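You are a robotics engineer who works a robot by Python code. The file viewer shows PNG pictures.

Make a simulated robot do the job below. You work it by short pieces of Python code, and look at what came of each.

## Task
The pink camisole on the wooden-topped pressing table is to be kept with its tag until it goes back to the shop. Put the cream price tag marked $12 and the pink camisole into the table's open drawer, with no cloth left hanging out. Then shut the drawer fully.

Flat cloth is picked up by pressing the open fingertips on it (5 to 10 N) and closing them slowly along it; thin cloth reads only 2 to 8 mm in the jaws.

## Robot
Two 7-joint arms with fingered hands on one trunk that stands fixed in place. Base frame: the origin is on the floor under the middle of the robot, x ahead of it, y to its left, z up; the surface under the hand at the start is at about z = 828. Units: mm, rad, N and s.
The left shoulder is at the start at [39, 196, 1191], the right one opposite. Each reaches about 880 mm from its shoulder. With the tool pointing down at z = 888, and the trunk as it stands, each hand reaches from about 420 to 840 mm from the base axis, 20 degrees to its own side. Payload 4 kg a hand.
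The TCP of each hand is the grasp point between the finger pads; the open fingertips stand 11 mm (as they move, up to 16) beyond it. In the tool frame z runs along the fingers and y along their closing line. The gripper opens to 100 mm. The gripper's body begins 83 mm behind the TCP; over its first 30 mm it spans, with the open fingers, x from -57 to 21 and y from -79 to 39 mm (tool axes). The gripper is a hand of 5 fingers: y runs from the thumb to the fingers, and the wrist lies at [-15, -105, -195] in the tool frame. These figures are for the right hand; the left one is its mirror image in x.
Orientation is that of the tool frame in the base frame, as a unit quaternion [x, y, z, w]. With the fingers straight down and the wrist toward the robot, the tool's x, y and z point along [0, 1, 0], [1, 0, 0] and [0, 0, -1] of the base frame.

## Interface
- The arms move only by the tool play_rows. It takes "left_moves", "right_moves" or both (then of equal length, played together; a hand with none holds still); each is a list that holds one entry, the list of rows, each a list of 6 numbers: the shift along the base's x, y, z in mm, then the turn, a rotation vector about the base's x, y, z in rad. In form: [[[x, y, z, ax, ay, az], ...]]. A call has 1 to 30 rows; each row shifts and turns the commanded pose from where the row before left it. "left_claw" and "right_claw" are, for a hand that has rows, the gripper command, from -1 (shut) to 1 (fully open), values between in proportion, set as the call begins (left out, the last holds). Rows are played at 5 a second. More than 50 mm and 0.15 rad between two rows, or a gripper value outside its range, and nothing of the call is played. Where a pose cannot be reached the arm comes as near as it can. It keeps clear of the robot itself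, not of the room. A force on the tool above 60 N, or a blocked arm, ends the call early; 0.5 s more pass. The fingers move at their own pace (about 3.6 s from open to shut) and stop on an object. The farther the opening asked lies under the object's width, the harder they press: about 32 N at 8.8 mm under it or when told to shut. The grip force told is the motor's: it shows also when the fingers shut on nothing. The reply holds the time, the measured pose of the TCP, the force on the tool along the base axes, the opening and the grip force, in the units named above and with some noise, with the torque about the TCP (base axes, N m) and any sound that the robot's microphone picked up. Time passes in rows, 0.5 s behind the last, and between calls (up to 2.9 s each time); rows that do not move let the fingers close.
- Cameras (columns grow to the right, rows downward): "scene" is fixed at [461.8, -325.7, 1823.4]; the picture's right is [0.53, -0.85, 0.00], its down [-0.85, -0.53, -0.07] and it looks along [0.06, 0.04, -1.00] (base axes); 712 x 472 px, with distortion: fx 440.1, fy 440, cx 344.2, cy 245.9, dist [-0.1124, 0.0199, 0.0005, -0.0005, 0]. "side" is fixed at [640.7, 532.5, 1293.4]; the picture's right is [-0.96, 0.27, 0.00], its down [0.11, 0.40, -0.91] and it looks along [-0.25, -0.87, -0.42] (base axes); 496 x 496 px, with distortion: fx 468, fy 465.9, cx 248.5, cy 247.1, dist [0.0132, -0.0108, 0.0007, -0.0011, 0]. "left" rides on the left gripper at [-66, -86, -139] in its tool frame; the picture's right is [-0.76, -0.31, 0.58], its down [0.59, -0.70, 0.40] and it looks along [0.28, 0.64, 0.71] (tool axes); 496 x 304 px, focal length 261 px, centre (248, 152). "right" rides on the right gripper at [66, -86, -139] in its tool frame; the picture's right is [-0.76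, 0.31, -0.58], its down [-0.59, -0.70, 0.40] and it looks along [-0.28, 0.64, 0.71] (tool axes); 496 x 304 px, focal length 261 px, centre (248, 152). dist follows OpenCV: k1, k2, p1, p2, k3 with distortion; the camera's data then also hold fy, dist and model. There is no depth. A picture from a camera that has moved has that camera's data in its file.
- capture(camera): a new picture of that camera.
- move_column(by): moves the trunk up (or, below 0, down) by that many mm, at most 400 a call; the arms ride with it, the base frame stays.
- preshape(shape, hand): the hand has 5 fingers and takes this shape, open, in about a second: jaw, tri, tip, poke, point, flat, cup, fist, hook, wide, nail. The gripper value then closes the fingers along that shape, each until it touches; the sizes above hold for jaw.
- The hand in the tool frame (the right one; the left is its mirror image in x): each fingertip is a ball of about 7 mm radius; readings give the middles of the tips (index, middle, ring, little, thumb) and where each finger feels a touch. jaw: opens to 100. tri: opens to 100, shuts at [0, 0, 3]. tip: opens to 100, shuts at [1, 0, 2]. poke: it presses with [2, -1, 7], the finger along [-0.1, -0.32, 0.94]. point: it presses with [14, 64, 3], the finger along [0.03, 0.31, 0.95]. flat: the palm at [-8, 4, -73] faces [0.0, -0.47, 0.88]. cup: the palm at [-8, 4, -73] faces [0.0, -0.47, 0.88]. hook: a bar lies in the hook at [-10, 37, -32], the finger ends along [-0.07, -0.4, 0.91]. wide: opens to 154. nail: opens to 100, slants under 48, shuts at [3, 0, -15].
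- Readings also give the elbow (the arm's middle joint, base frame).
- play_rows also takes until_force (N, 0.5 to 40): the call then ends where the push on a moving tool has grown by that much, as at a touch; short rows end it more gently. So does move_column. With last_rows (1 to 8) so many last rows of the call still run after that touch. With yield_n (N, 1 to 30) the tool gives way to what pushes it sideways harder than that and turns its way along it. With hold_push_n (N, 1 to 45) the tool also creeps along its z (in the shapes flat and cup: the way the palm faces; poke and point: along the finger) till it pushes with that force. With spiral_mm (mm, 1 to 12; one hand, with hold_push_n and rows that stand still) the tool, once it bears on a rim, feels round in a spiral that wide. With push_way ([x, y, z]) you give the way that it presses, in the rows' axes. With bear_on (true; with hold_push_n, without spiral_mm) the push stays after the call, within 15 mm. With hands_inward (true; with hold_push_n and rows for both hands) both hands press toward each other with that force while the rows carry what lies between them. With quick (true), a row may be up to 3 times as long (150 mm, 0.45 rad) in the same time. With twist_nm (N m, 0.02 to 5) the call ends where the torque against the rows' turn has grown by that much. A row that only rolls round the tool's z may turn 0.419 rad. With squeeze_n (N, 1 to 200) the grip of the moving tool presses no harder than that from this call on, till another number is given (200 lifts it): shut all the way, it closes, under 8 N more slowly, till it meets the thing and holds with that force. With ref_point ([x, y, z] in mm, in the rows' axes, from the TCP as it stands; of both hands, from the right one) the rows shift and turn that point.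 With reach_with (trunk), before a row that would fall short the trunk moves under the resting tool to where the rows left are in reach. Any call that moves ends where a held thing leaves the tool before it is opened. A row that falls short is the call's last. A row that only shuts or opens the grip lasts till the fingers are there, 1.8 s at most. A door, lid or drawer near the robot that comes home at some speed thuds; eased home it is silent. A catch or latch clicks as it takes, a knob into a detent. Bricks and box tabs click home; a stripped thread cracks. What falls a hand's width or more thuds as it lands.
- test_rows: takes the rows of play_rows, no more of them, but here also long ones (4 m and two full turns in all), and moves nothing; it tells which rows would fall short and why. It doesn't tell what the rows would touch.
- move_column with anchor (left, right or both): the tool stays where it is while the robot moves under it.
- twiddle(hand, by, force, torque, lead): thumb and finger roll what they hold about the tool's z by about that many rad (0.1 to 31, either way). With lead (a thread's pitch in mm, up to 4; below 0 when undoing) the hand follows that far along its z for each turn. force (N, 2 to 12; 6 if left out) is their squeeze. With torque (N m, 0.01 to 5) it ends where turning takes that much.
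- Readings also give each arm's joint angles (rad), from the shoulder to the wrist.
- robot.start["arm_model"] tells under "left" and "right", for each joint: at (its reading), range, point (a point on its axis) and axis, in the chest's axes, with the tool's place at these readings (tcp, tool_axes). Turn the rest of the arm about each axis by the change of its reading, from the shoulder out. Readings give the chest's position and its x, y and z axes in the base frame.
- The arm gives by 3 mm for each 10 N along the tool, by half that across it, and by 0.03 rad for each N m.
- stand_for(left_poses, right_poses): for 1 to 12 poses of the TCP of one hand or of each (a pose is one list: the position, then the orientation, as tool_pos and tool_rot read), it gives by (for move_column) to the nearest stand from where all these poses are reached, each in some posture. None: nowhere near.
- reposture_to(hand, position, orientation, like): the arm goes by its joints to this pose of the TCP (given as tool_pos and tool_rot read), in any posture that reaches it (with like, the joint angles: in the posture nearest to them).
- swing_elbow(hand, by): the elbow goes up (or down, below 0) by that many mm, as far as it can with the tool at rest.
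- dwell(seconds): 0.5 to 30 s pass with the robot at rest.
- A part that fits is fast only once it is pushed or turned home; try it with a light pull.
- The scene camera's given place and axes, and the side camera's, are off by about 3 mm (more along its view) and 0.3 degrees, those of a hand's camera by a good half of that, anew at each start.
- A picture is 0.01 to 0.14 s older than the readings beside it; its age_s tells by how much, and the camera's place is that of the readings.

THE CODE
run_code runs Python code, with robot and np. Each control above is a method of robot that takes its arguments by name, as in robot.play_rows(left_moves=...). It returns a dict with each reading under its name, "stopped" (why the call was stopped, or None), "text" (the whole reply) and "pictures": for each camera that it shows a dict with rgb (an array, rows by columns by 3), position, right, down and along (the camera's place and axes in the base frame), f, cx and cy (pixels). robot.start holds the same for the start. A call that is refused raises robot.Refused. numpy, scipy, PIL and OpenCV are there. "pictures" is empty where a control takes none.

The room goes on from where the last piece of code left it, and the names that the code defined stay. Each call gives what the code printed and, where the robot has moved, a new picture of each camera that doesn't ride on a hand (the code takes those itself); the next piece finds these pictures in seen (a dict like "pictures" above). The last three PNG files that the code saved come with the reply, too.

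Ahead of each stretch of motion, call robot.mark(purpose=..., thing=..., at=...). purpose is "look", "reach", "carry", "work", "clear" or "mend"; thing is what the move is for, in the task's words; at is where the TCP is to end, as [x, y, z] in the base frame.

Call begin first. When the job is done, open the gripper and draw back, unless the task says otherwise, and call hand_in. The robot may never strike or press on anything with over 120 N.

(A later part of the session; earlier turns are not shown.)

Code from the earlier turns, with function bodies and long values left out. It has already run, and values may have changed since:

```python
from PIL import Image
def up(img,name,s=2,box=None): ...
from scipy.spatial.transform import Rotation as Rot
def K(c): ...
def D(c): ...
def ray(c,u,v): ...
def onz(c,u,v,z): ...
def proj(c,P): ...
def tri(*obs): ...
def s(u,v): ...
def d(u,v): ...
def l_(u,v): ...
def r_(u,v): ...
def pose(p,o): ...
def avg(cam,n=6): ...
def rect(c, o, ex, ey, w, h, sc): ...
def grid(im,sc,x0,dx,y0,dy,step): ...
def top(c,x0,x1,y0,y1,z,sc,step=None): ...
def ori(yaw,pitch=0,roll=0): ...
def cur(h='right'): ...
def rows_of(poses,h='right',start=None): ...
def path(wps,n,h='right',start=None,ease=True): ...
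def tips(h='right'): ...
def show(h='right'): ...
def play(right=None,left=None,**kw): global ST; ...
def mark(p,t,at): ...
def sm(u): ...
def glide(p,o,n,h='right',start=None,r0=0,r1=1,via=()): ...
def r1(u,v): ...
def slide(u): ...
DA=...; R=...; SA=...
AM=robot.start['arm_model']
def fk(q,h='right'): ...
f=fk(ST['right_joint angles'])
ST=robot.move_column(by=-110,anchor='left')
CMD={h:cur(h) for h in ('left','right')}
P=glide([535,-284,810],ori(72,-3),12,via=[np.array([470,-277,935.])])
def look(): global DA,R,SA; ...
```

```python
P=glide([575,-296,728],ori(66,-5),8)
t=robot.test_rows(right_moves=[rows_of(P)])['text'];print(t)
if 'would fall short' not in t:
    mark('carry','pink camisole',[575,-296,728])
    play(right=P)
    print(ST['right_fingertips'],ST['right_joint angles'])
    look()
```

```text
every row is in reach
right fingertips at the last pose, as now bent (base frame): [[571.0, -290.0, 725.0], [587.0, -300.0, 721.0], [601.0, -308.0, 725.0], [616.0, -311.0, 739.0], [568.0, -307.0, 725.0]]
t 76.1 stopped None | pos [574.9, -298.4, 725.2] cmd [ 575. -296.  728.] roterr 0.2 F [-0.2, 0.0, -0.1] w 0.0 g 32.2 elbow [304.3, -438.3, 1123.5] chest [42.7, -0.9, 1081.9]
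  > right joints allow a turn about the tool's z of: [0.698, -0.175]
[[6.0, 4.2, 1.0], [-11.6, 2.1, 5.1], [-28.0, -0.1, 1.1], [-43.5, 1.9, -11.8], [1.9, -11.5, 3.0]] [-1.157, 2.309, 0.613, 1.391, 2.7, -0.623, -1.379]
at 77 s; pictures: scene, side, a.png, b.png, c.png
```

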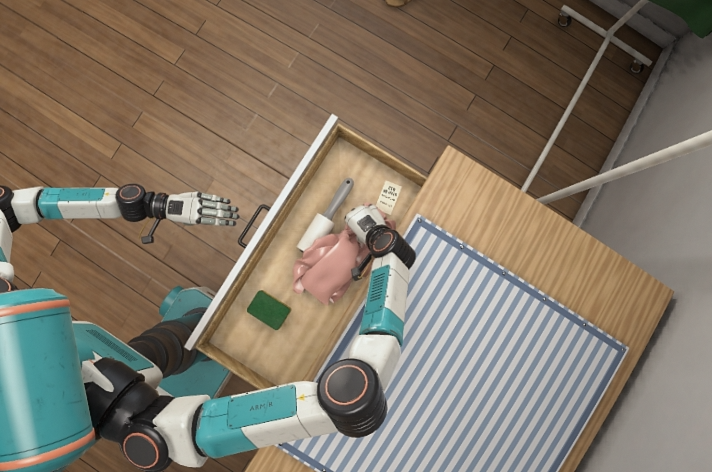

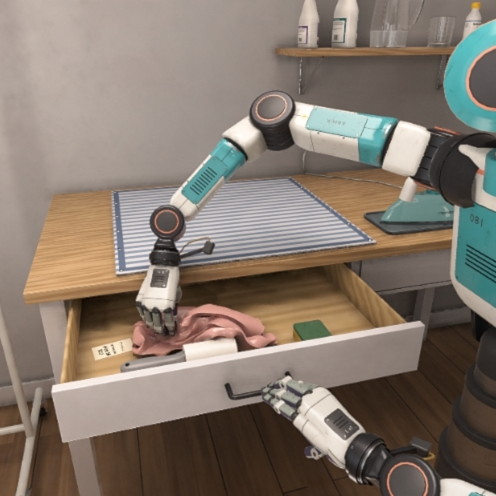

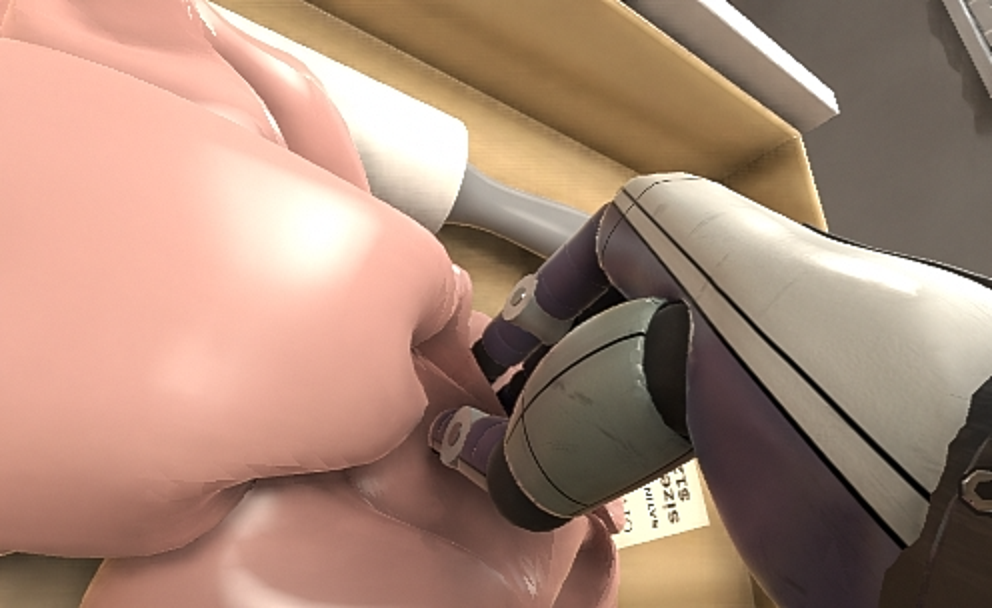

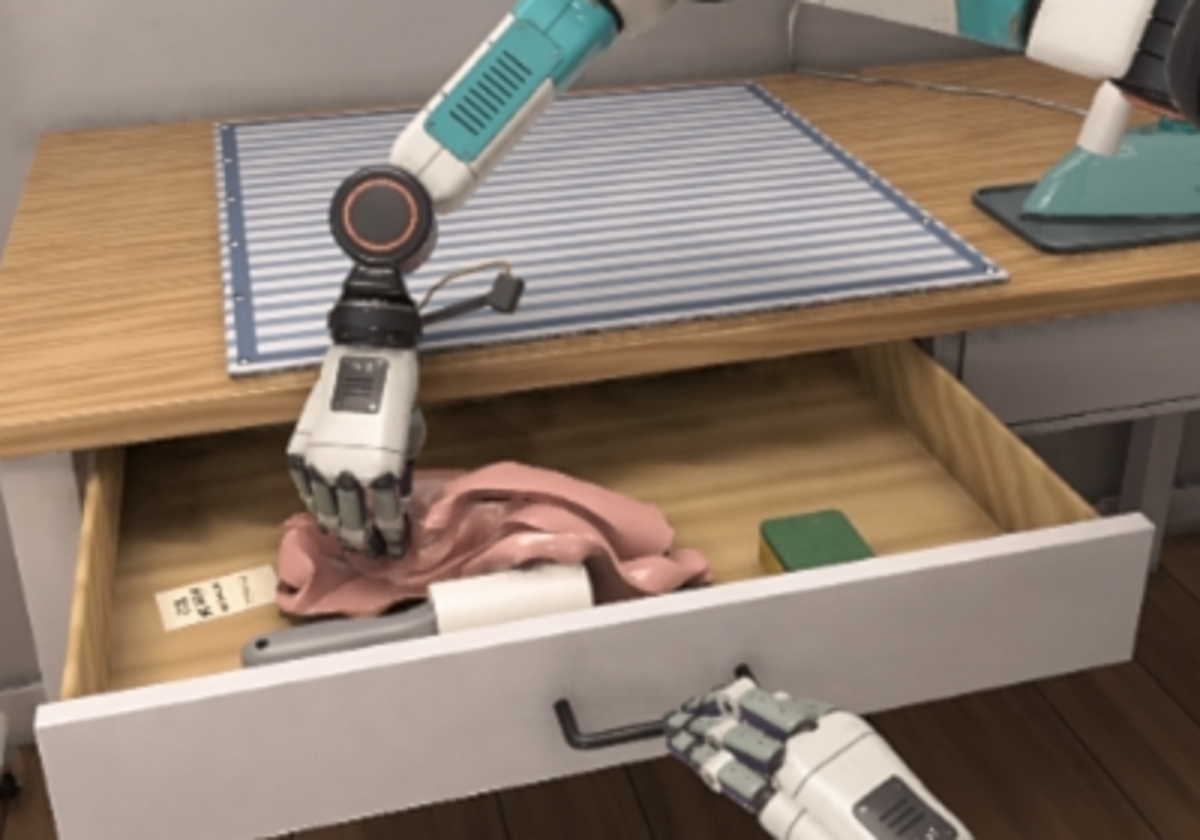

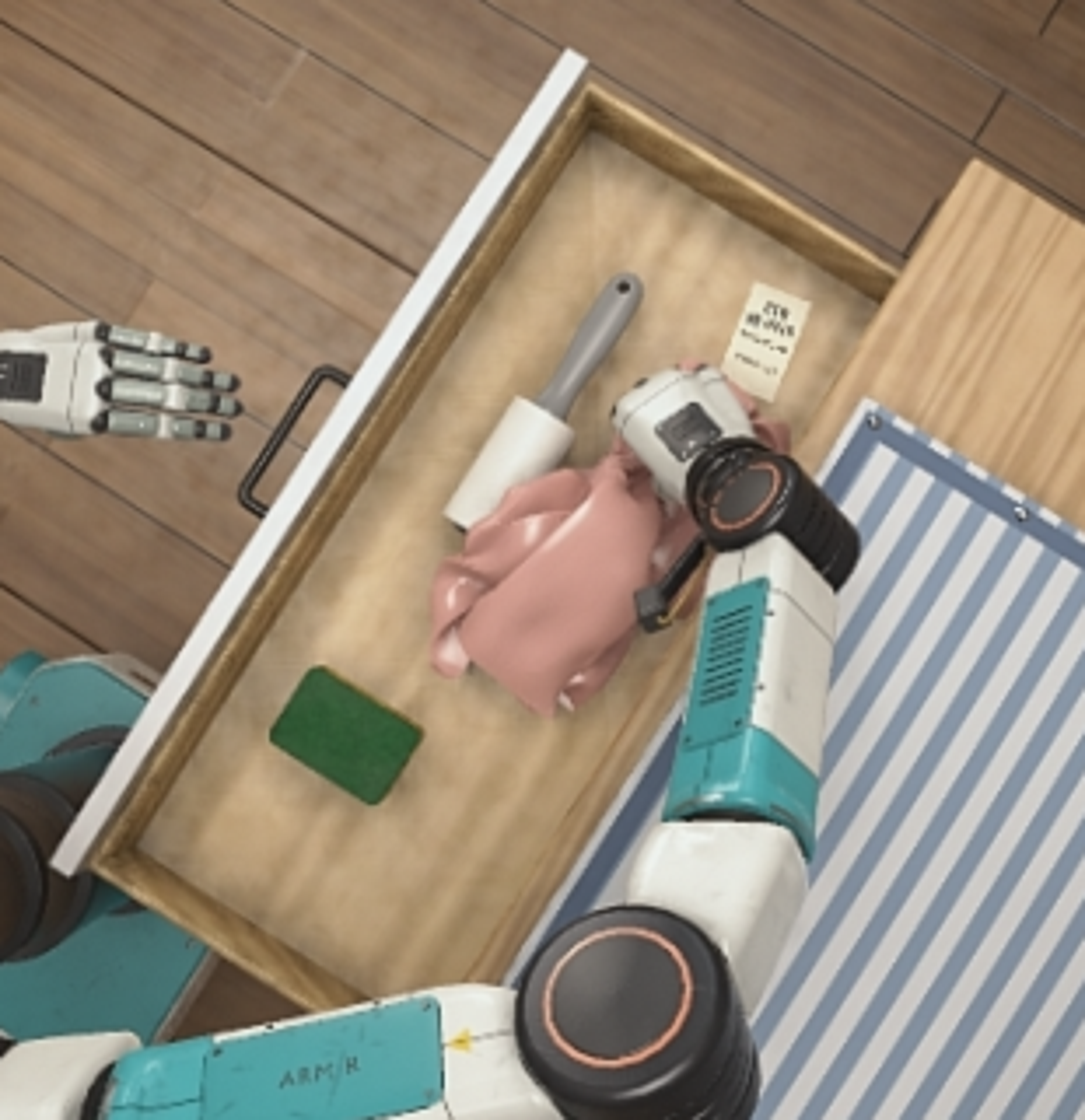

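```python
pe=np.array([545,-410,930.])
mark('clear','pink camisole',pe)
p_,o_=CMD['right']
play(right=[(p_+[0,0,z],o_) for z in (0,0,0,0,0,1,3,6)],right_claw=0.15)
if ST['right_width']>30:
    play(right=glide(pe,ori(60,0),12,via=[np.array([570,-303,845.])]))
look()
```

```text
t 79.4 stopped None | pos [574.1, -296.7, 732.6] cmd [ 575. -296.  734.] roterr 0.2 F [-0.7, -0.5, 0.4] w 60.0 g 0.1 elbow [302.2, -438.2, 1125.3] chest [42.7, -0.9, 1081.9]
  > right joints allow a turn about the tool's z of: [0.698, -0.175]
t 82.1 stopped None | pos [545.7, -410.0, 929.9] cmd [ 545. -410.  930.] roterr 0.3 F [0.1, -0.3, 0.4] w 60.0 g 0.0 elbow [191.8, -502.2, 1171.4] chest [42.7, -0.9, 1081.9]
  > right joints allow a turn about the tool's z of: [1.222, -1.92]
at 82 s; pictures: scene, side, a.png, b.png, c.png
```

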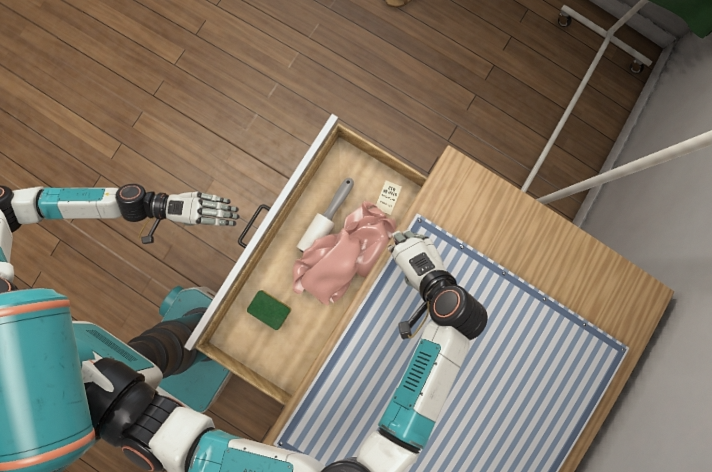

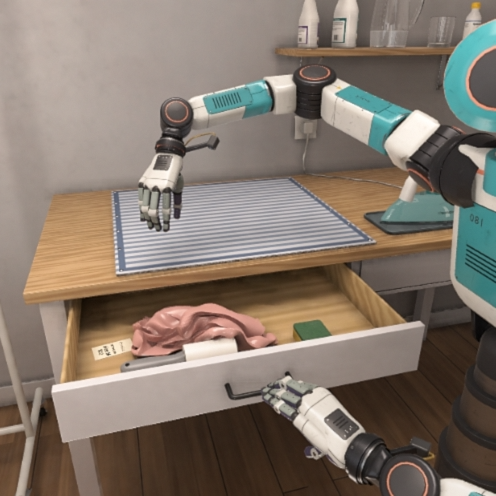

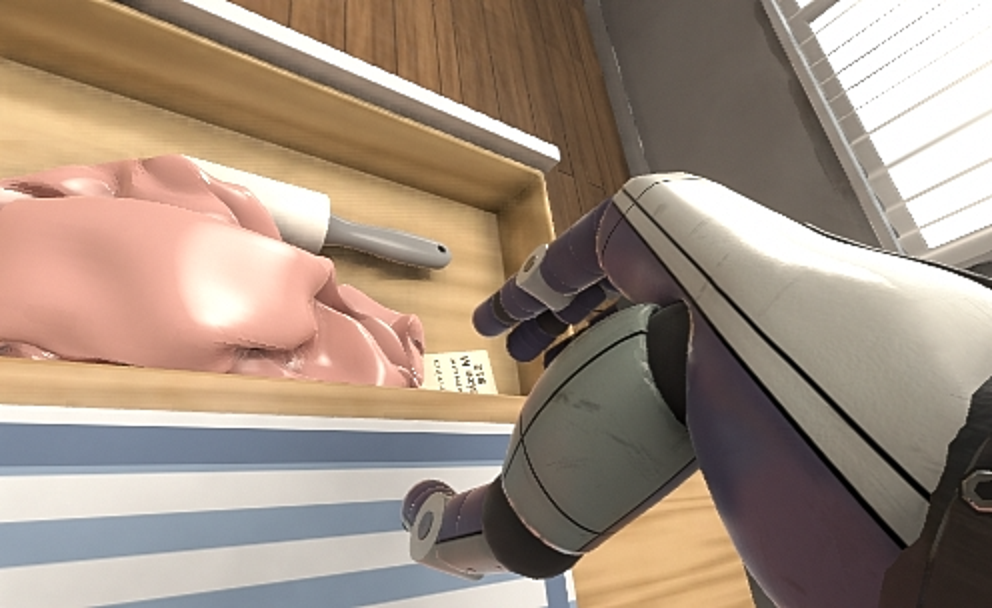

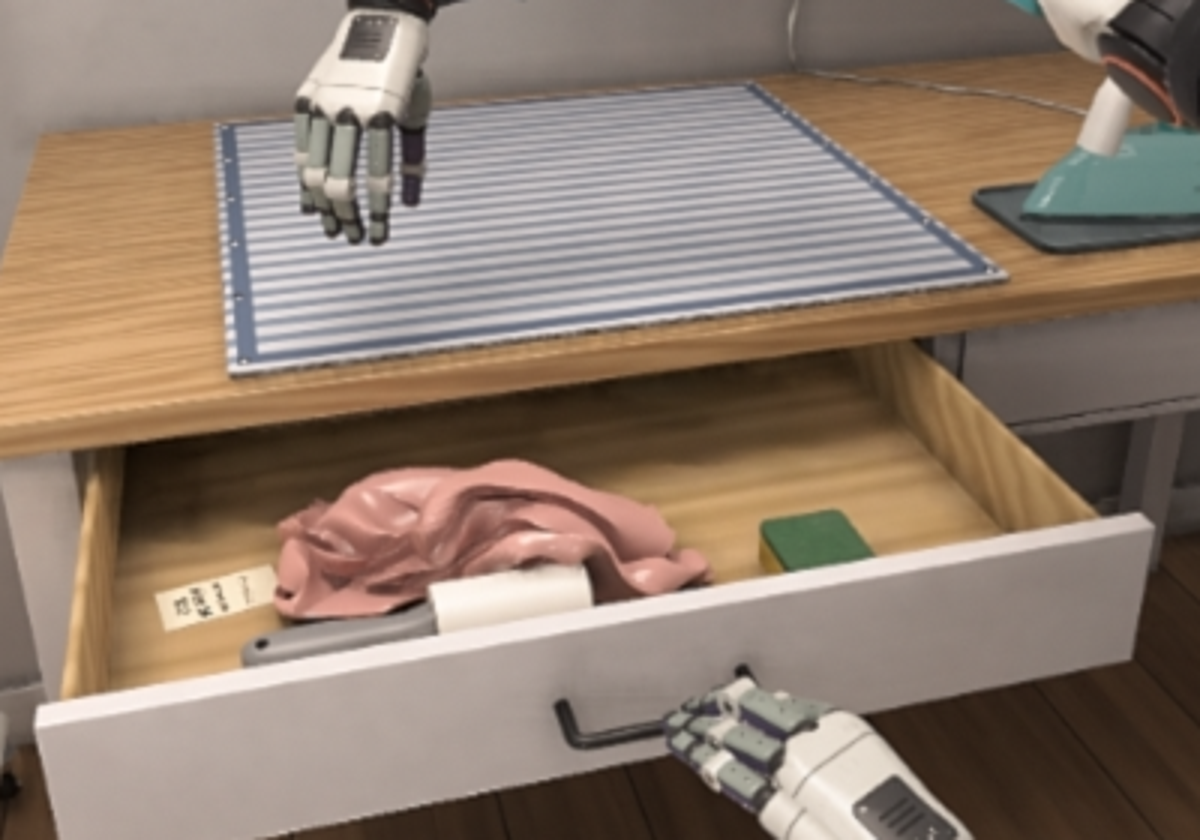

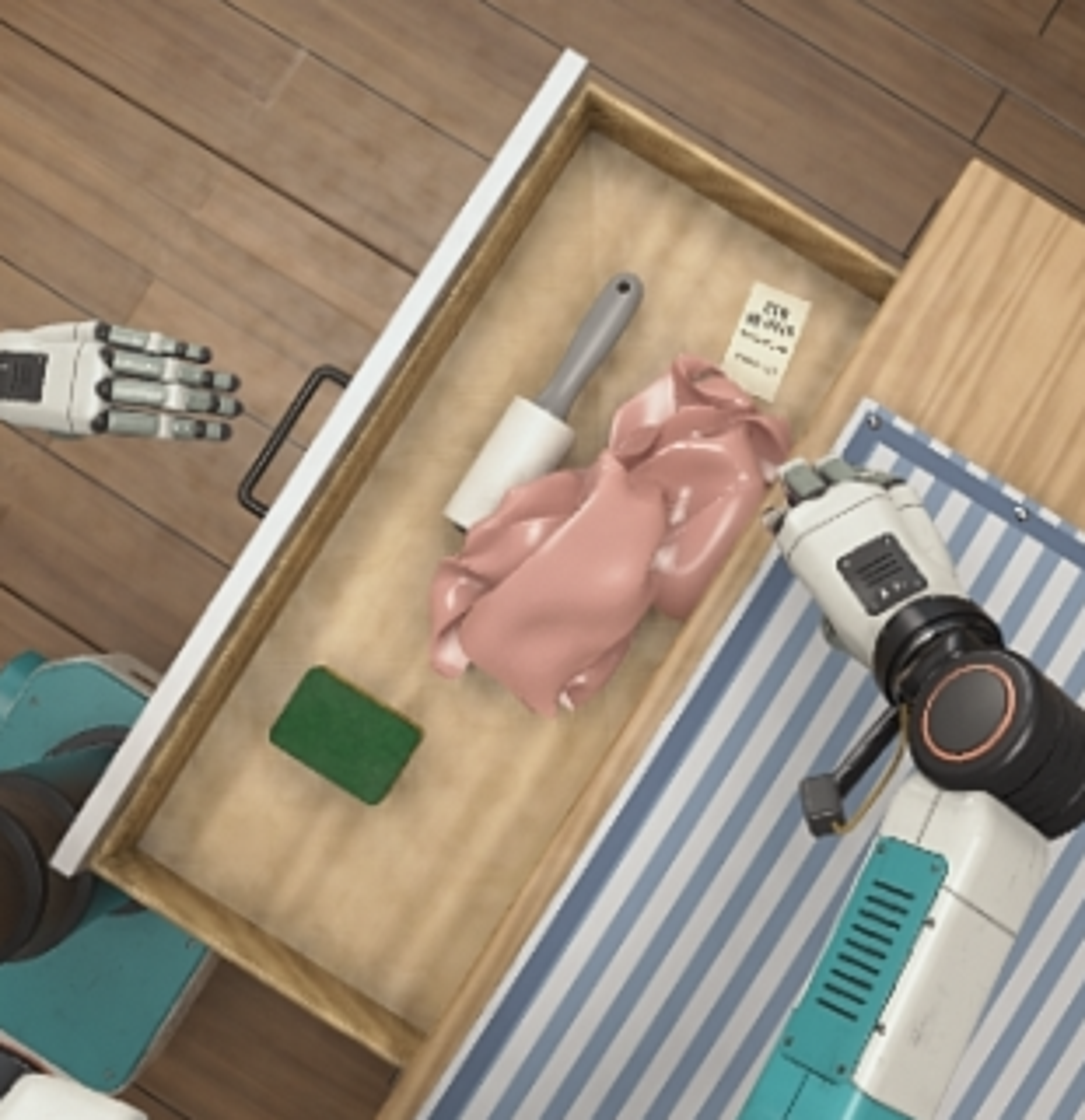

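```python
def ony(c,u,v,y):
    o,d_=ray(c,u,v);return o+d_*(y-o[1])/d_[1]
for u,v in ((515,459),(400,468),(650,503),(470,485)):
    print([ony(DA,(u+.5)/3+39.5,(v+.5)/3+149.5,y) for y in (-280,-300,-320,-340,-360)])
print('fold tip',tri((SA,612/3.5+169.6,455/3.5+99.6),(R,332/2,262/2)))
print('hem corner',tri((SA,460/3.5+169.6,637/3.5+99.6),(DA,622/3+39.6,560/3+149.6)))
print('hem corner2',tri((SA,553/3.5+169.6,715/3.5+99.6),(DA,655/3+39.6,505/3+149.6)))
print('wall top',tri((R,272,86),s(812,298)))
L=avg('left',2);up(L['rgb'],'a.png',2.5);print(L['position'])
Image.fromarray(top(SA,330,750,-400,-160,760,2.5,20)).save('b.png')
im=rect(DA,[680,-318,830],[-1,0,0],[0,0,-1],360,160,3);Image.fromarray(grid(im,3,680,-1,830,-1,20)).save('c.png')
```

```text
[array([ 489.6, -280. ,  789.7]), array([ 485.9, -300. ,  777.3]), array([ 482.2, -320. ,  764.9]), array([ 478.5, -340. ,  752.5]), array([ 474.7, -360. ,  740.1])]
[array([ 567.4, -280. ,  795.8]), array([ 565.6, -300. ,  783.5]), array([ 563.8, -320. ,  771.3]), array([ 562., -340.,  759.]), array([ 560.2, -360. ,  746.8])]
[array([ 393.1, -280. ,  736.9]), array([ 387. , -300. ,  723.2]), array([ 380.9, -320. ,  709.5]), array([ 374.8, -340. ,  695.8]), array([ 368.7, -360. ,  682.1])]
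[array([ 521.3, -280. ,  774.4]), array([ 518.4, -300. ,  761.6]), array([ 515.4, -320. ,  748.8]), array([ 512.5, -340. ,  736. ]), array([ 509.5, -360. ,  723.3])]
fold tip (array([ 554.6, -265.7,  759.1]), [3.0, 3.0])
hem corner (array([ 407.6, -244.8,  716.6]), [15.7, 15.7])
hem corner2 (array([ 377.2, -327. ,  702.6]), [2.1, 2.1])
wall top (array([ 769.4, -112.9,  767.3]), [3.1, 3.1])
[287.2 122.9 759.7]
at 82 s; pictures: a.png, b.png, c.png
```

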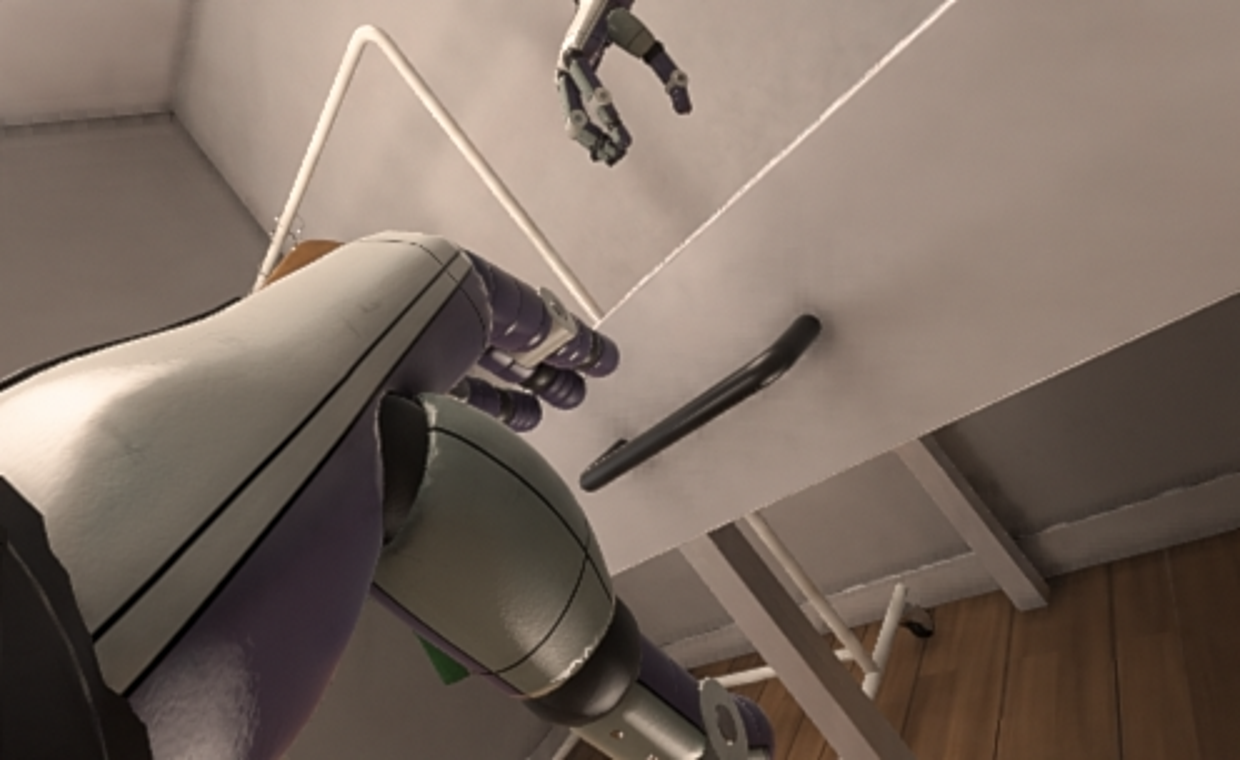

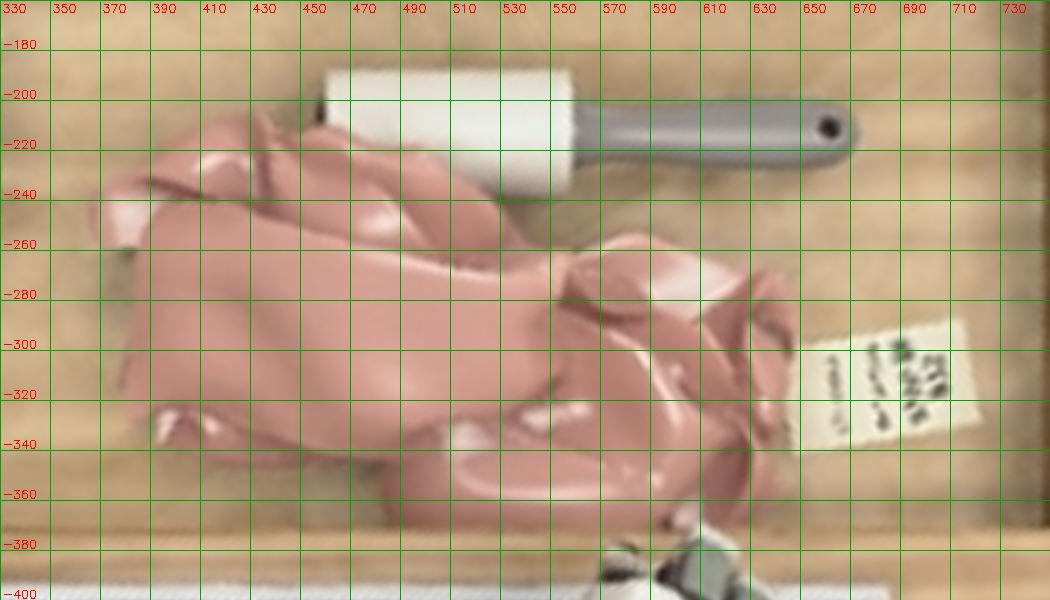

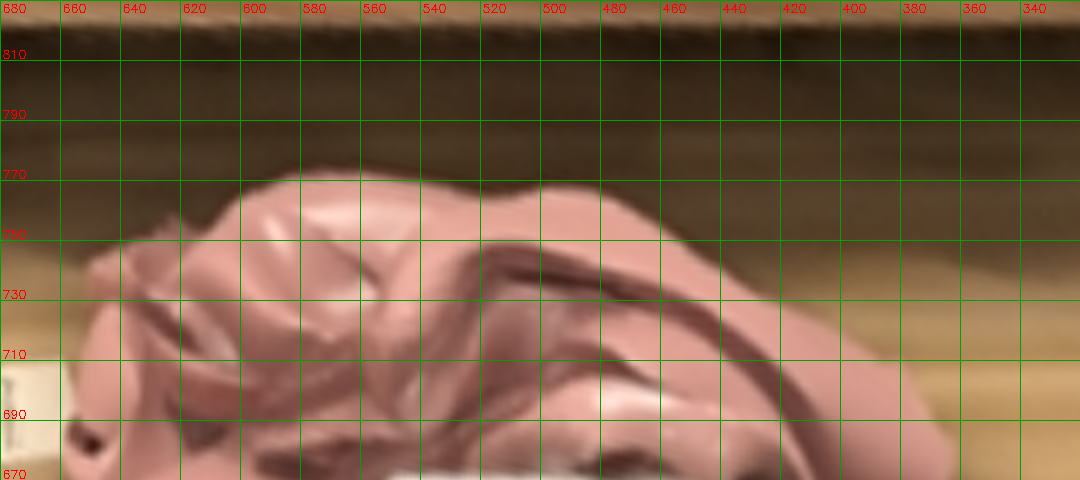

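```python
R=avg('right',3);SA=avg('scene',4)
ims=[np.hstack([top(SA,420,600,-330,-210,z,3.5,20),top(R,420,600,-330,-210,z,3.5,20)]) for z in (760,775,790)]
Image.fromarray(np.vstack(ims)).save('a.png')
print(R['position'])
print('check roller hole',tri((SA,625/3.5+169.6,287/3.5+99.6),(R,442/2-.25,249/2-.25)))
```

```text
[ 446.  -452.3 1066.8]
check roller hole (array([ 667. , -206.2,  722.3]), [3.4, 3.4])
at 82 s; pictures: a.png
```

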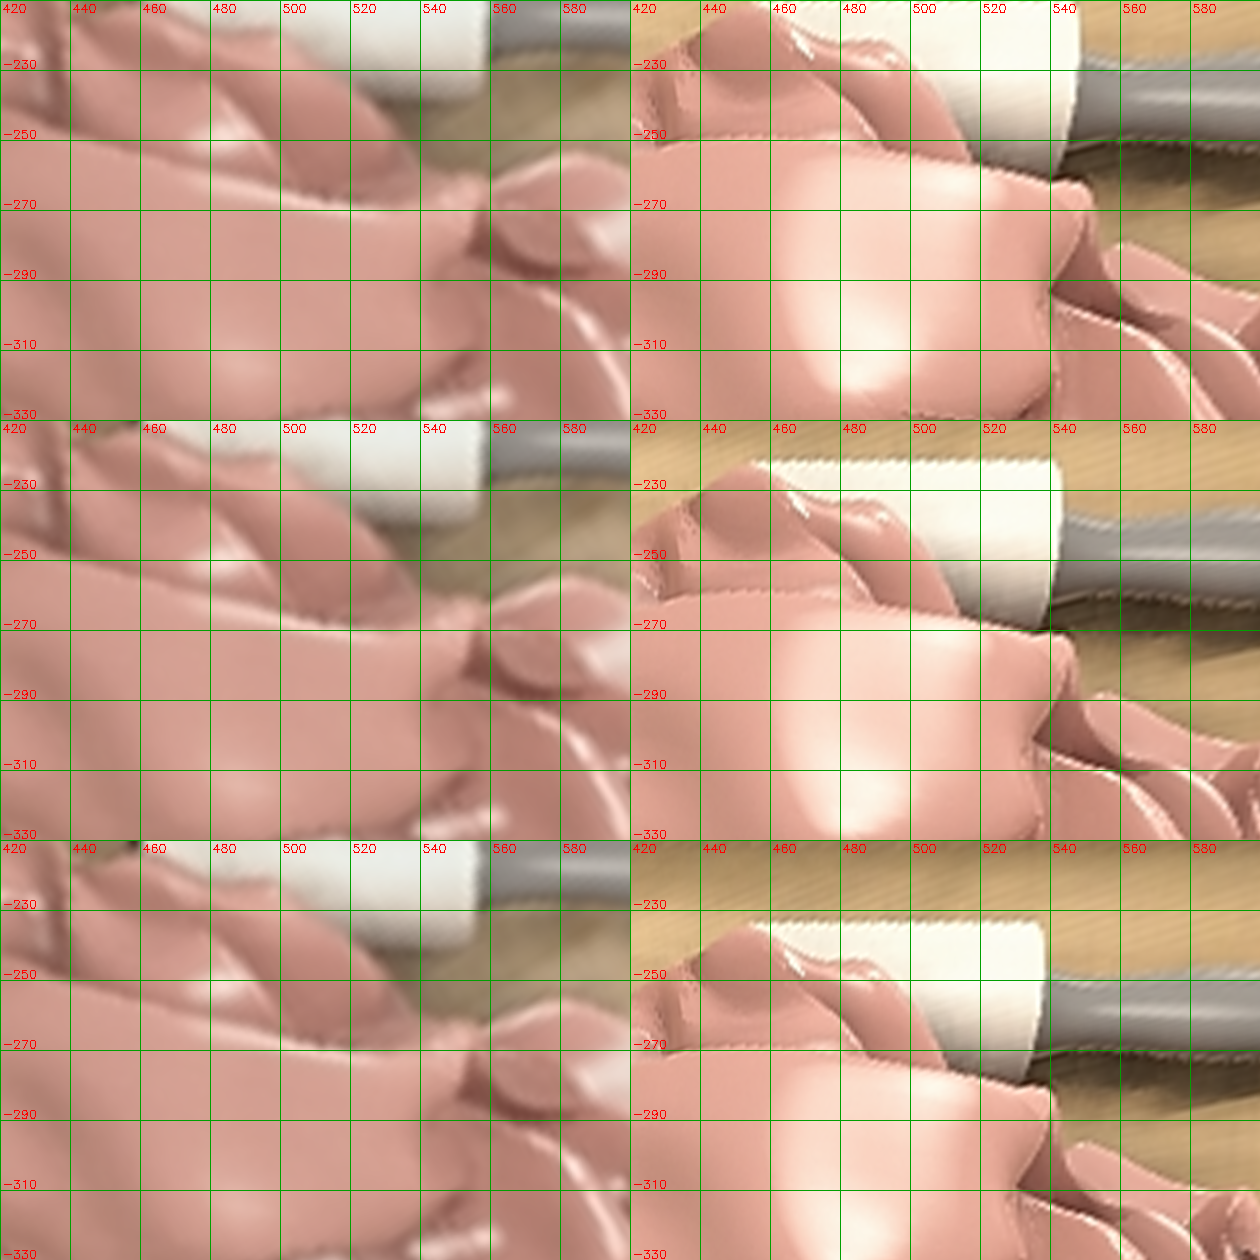

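```python
ol2=ori(-75,58,0)
pk=np.array([436,-55,707.])
P1=glide(pk,ol2,7,'left',via=[np.array([428,-30,720.])])
P2=glide([436,-205,707],ol2,11,'left',start=P1[-1])
t=robot.test_rows(left_moves=[rows_of(P1+P2+glide([436,-370,707],ol2,6,'left',start=P2[-1]),'left')])['text'];print(t)
if 'would fall short' not in t:
    mark('reach','drawer',pk)
    play(left=P1)
    print(tips('left'))
    mark('work','drawer',[436,-350,707])
    play(left=P2)
    print(tips('left'),ST.get('left_touch'))
    look()
```

```text
every row is in reach
left fingertips at the last pose, as now bent (base frame): [[437.0, -400.0, 754.0], [455.0, -400.0, 754.0], [470.0, -393.0, 757.0], [480.0, -369.0, 764.0], [428.0, -343.0, 657.0]]
t 84.0 stopped None | pos [435.8, -55.2, 707.5] cmd [436. -55. 707.] roterr 0.8 F [-1.4, 3.3, 1.4] w 99.6 g 0.1 elbow [188.4, 384.2, 817.0] chest [42.6, -0.8, 1081.9]
  > left joints allow a turn about the tool's z of: [3.84, -2.269]
[[437.3 -84.6 754.4]
 [455.8 -84.5 754. ]
 [470.7 -76.6 757.3]
 [479.5 -53.2 764. ]
 [429.  -28.2 656.2]]
t 86.6 stopped None | pos [435.0, -203.1, 707.7] cmd [ 436. -205.  707.] roterr 0.8 F [-0.7, 4.2, 0.3] w 99.8 g 0.0 elbow [224.5, 276.4, 786.6] chest [42.6, -0.8, 1081.9]
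  > left joints allow a turn about the tool's z of: [4.363, -1.222]
[[ 436.5 -232.5  754.6]
 [ 455.  -232.2  753.8]
 [ 469.9 -224.5  757.5]
 [ 478.7 -201.1  764.2]
 [ 428.2 -176.1  656.4]] [None, [6.6, 63.1, 11.0], None, None, None]
at 87 s; pictures: scene, side, a.png, b.png, c.png
```

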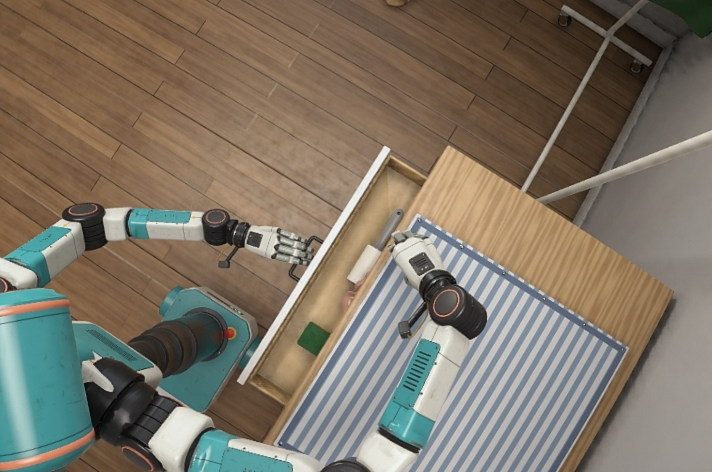

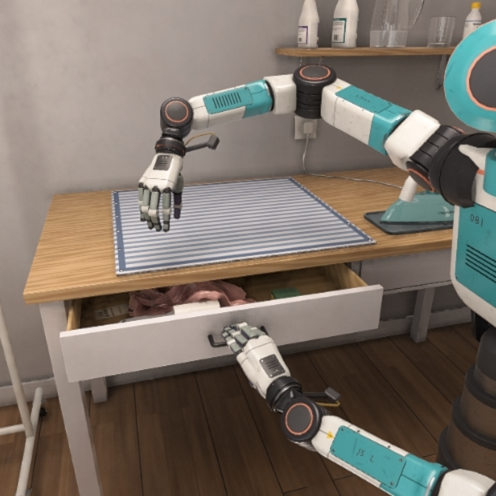

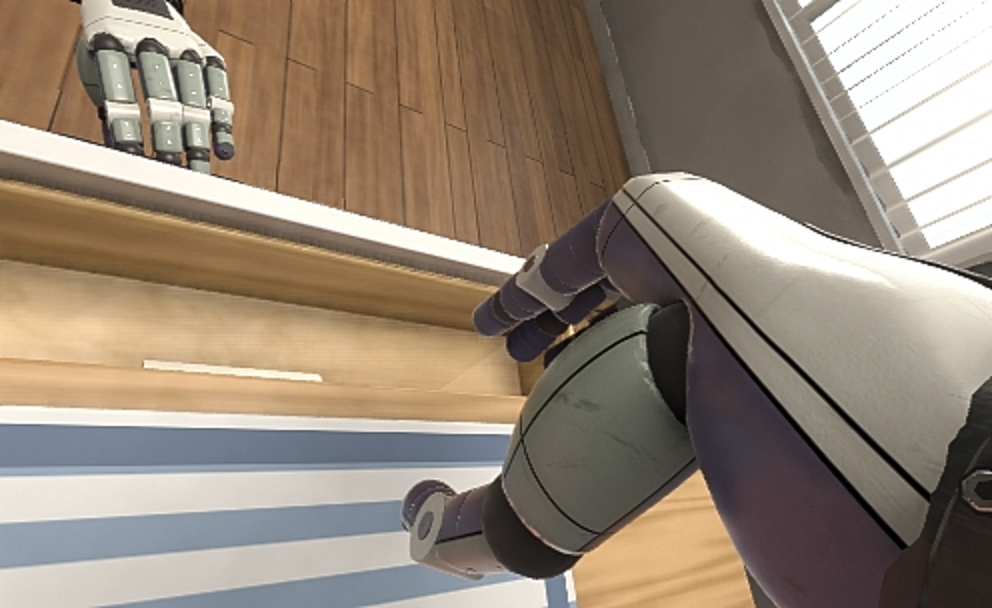

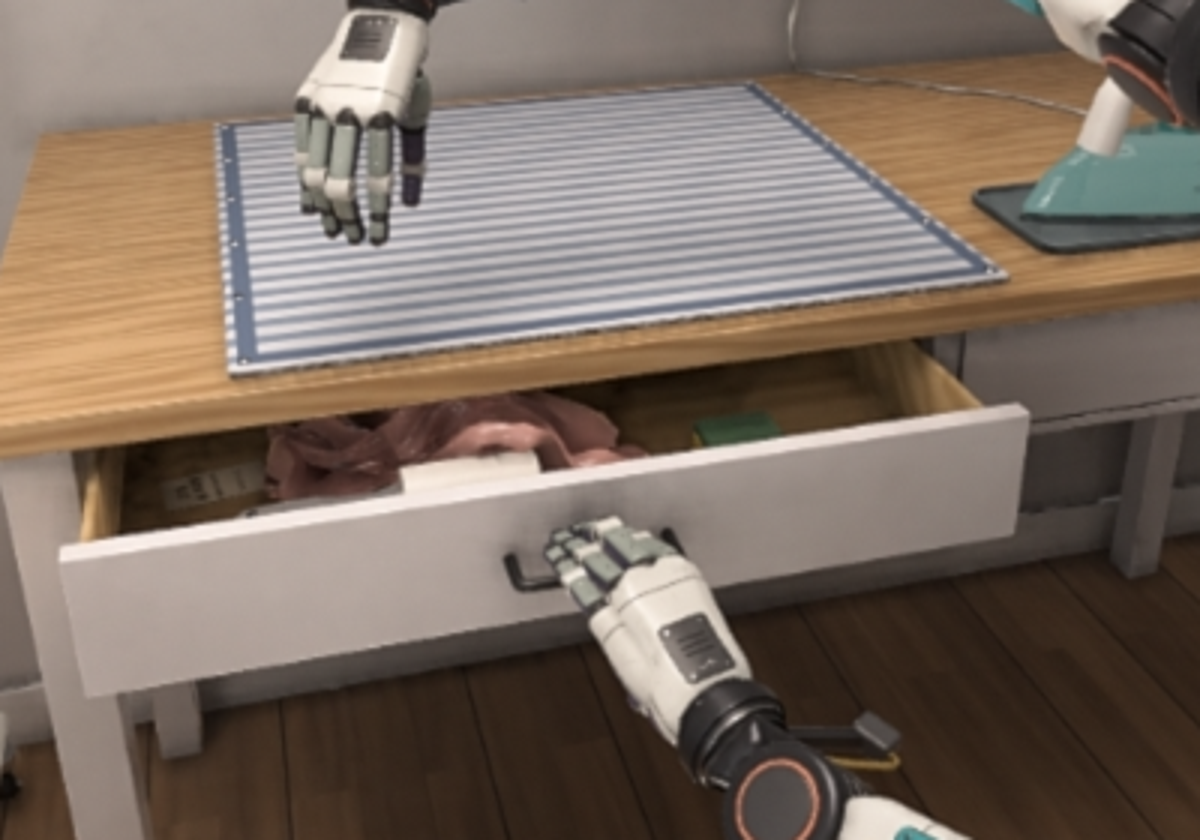

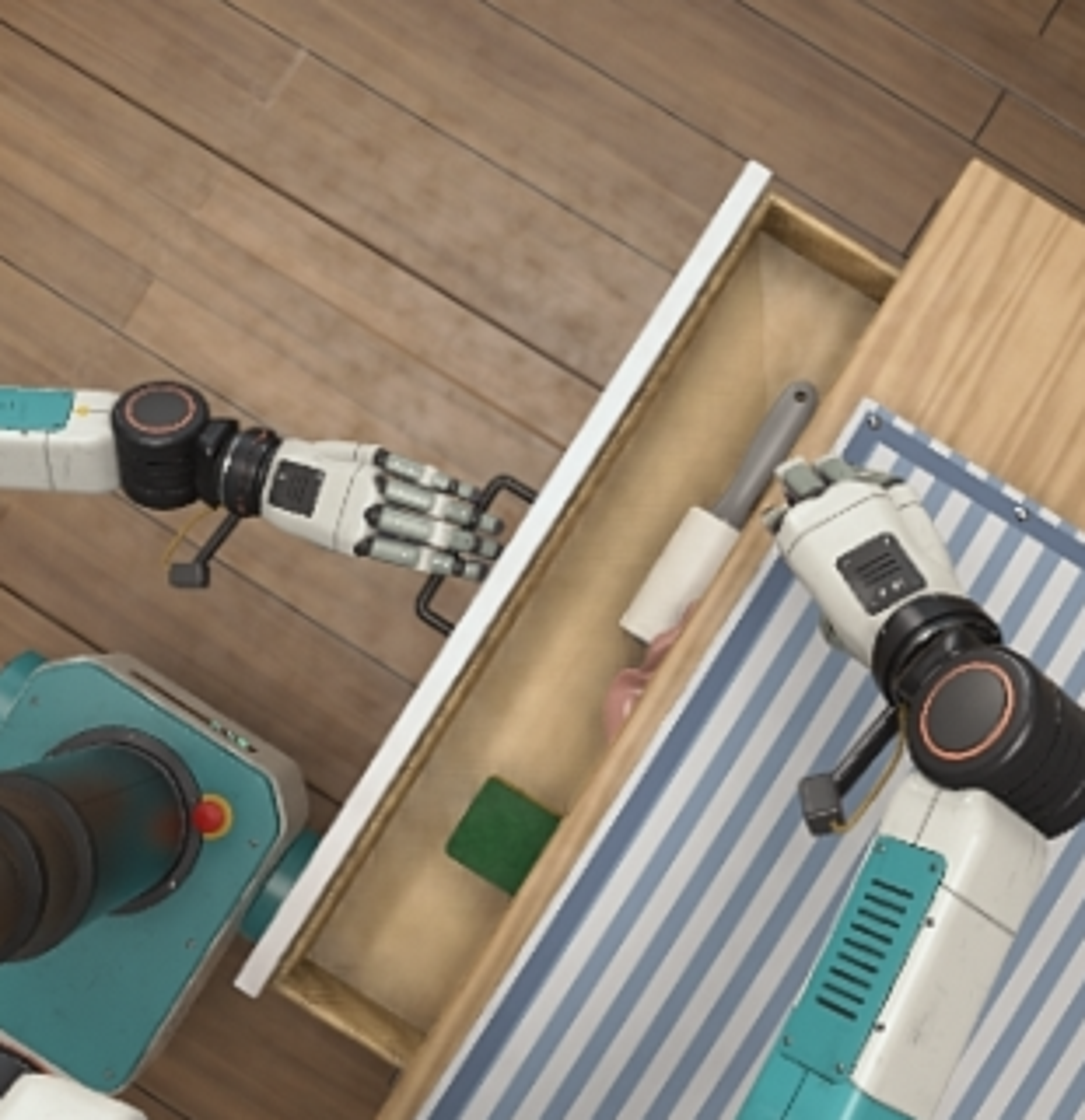

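```python
mark('work','drawer',[436,-352,707])
play(left=glide([436,-324,707],ol2,9,'left'))
if not ST['stopped'] and abs(ST['left_ft_force'][1])<9:
    play(left=[(np.array([436,-324-3.5*(i+1),707.]),ol2) for i in range(18)],until_force=9)
print(tips('left'),ST.get('left_touch'),ST['left_fingertips'],ST['left_ft_torque'])
L=avg('left',2);up(L['rgb'],'a.png',2.5)
DA=avg('side',3);up(DA['rgb'],'b.png',3,(10,200,496,430))
```

```text
t 88.8 stopped None | pos [437.7, -322.8, 708.0] cmd [ 436. -324.  707.] roterr 0.7 F [0.8, 4.4, 0.5] w 99.7 g 0.1 elbow [237.7, 163.2, 785.1] chest [42.7, -0.9, 1081.9]
  > left joints allow a turn about the tool's z of: [4.538, -0.698]
t 91.6 stopped stopped in row 12 (left hand): the force on the tool changed by as much as was asked; the commanded pose now lies on the row's line, as far along as the tool got | pos [437.0, -354.3, 706.7] cmd [ 437.  -354.3  706.7] roterr 0.0 F [-0.9, 6.9, 0.5] w 99.7 g 0.1 elbow [253.4, 135.8, 799.7] chest [43.1, 1.3, 1082.7]
  > left joints allow a turn about the tool's z of: [4.363, -0.524]
  > heard: thud
  > stopped in row 12 (left hand): the force on the tool changed by as much as was asked; the commanded pose now lies on the row's line, as far along as the tool got
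[[ 438.6 -383.8  753.5]
 [ 456.6 -383.6  753.8]
 [ 472.  -375.8  756.3]
 [ 480.9 -352.5  763.1]
 [ 430.1 -327.1  655.5]] [None, [7.6, 63.7, 9.9], None, None, None] [[-6.2, 55.0, 0.1], [11.2, 57.6, 3.9], [28.1, 58.0, -0.4], [42.8, 53.2, -21.1], [0.5, -58.3, 2.9]] [-0.3, -0.02, 0.13]
at 92 s; pictures: scene, side, a.png, b.png
```

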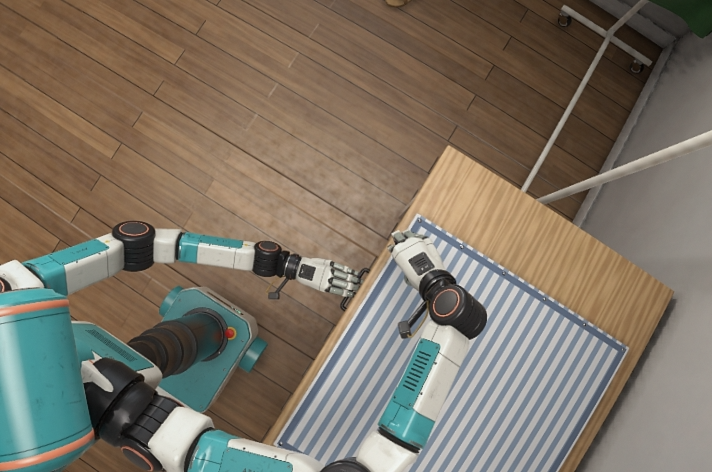

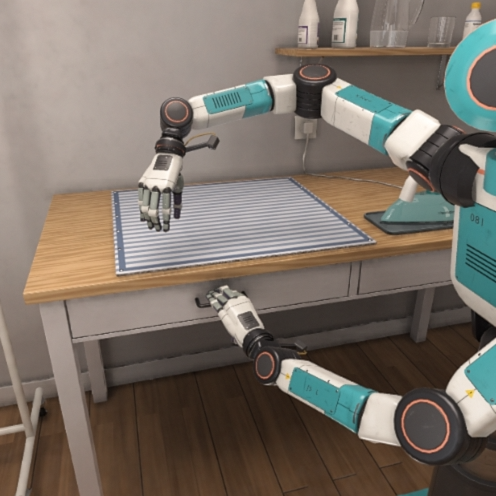

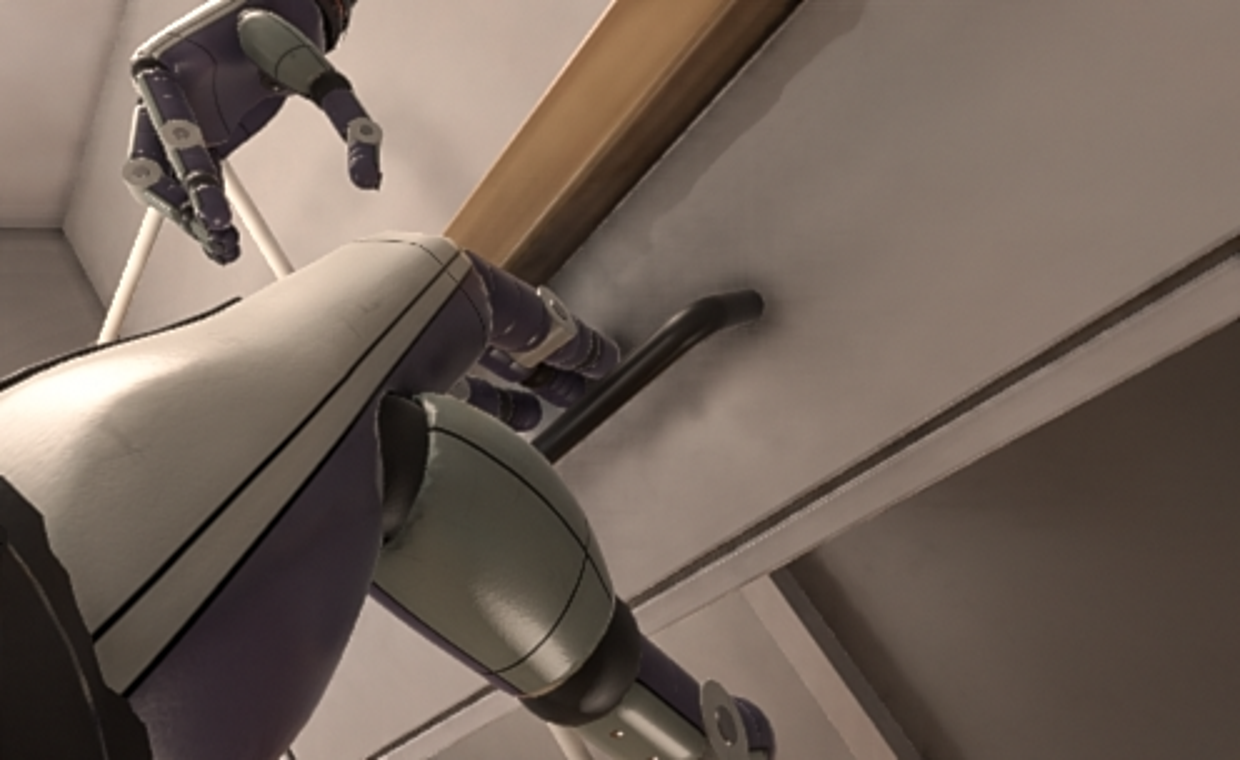

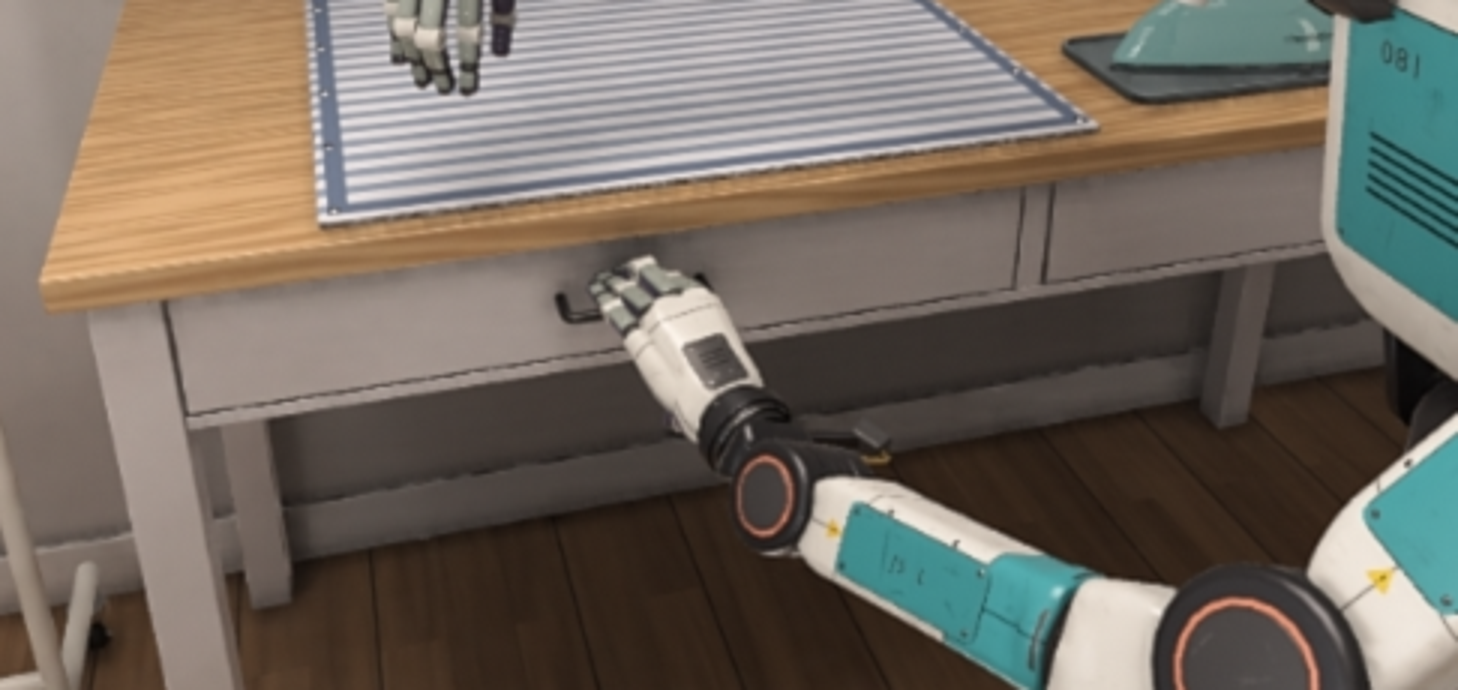

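```python
pf=np.array([432,-195,735.])
mark('clear','drawer',pf)
PL=glide(pf,ol2,9,'left',via=[np.array([436.5,-295,712.])])
play(left=PL,right=[CMD['right']]*9,right_claw=1)
L=avg('left',2);up(L['rgb'],'a.png',2.5)
DA=avg('side',3);up(DA['rgb'],'b.png',3,(10,200,496,430))
im=rect(DA,[860,-392,810],[-1,0,0],[0,0,-1],1060,170,1.5);Image.fromarray(im).save('c.png')
```

```text
t 93.9 stopped None | pos [545.8, -410.0, 929.6] cmd [ 545. -410.  930.] roterr 0.2 F [0.2, -0.2, -0.1] w 99.9 g 0.0 elbow [195.5, -503.4, 1174.2] chest [43.2, 0.8, 1082.7]
  > left joints allow a turn about the tool's z of: [3.142, -1.047]
  > right joints allow a turn about the tool's z of: [1.222, -1.92]
t 93.9 stopped None | pos [431.8, -194.3, 734.7] cmd [ 432. -195.  735.] roterr 0.5 F [0.2, 0.0, 1.4] w 99.7 g 0.1 elbow [249.2, 301.7, 812.1] chest [43.2, 0.8, 1082.7]
  > left joints allow a turn about the tool's z of: [3.142, -1.047]
  > right joints allow a turn about the tool's z of: [1.222, -1.92]
at 94 s; pictures: scene, side, a.png, b.png, c.png
```

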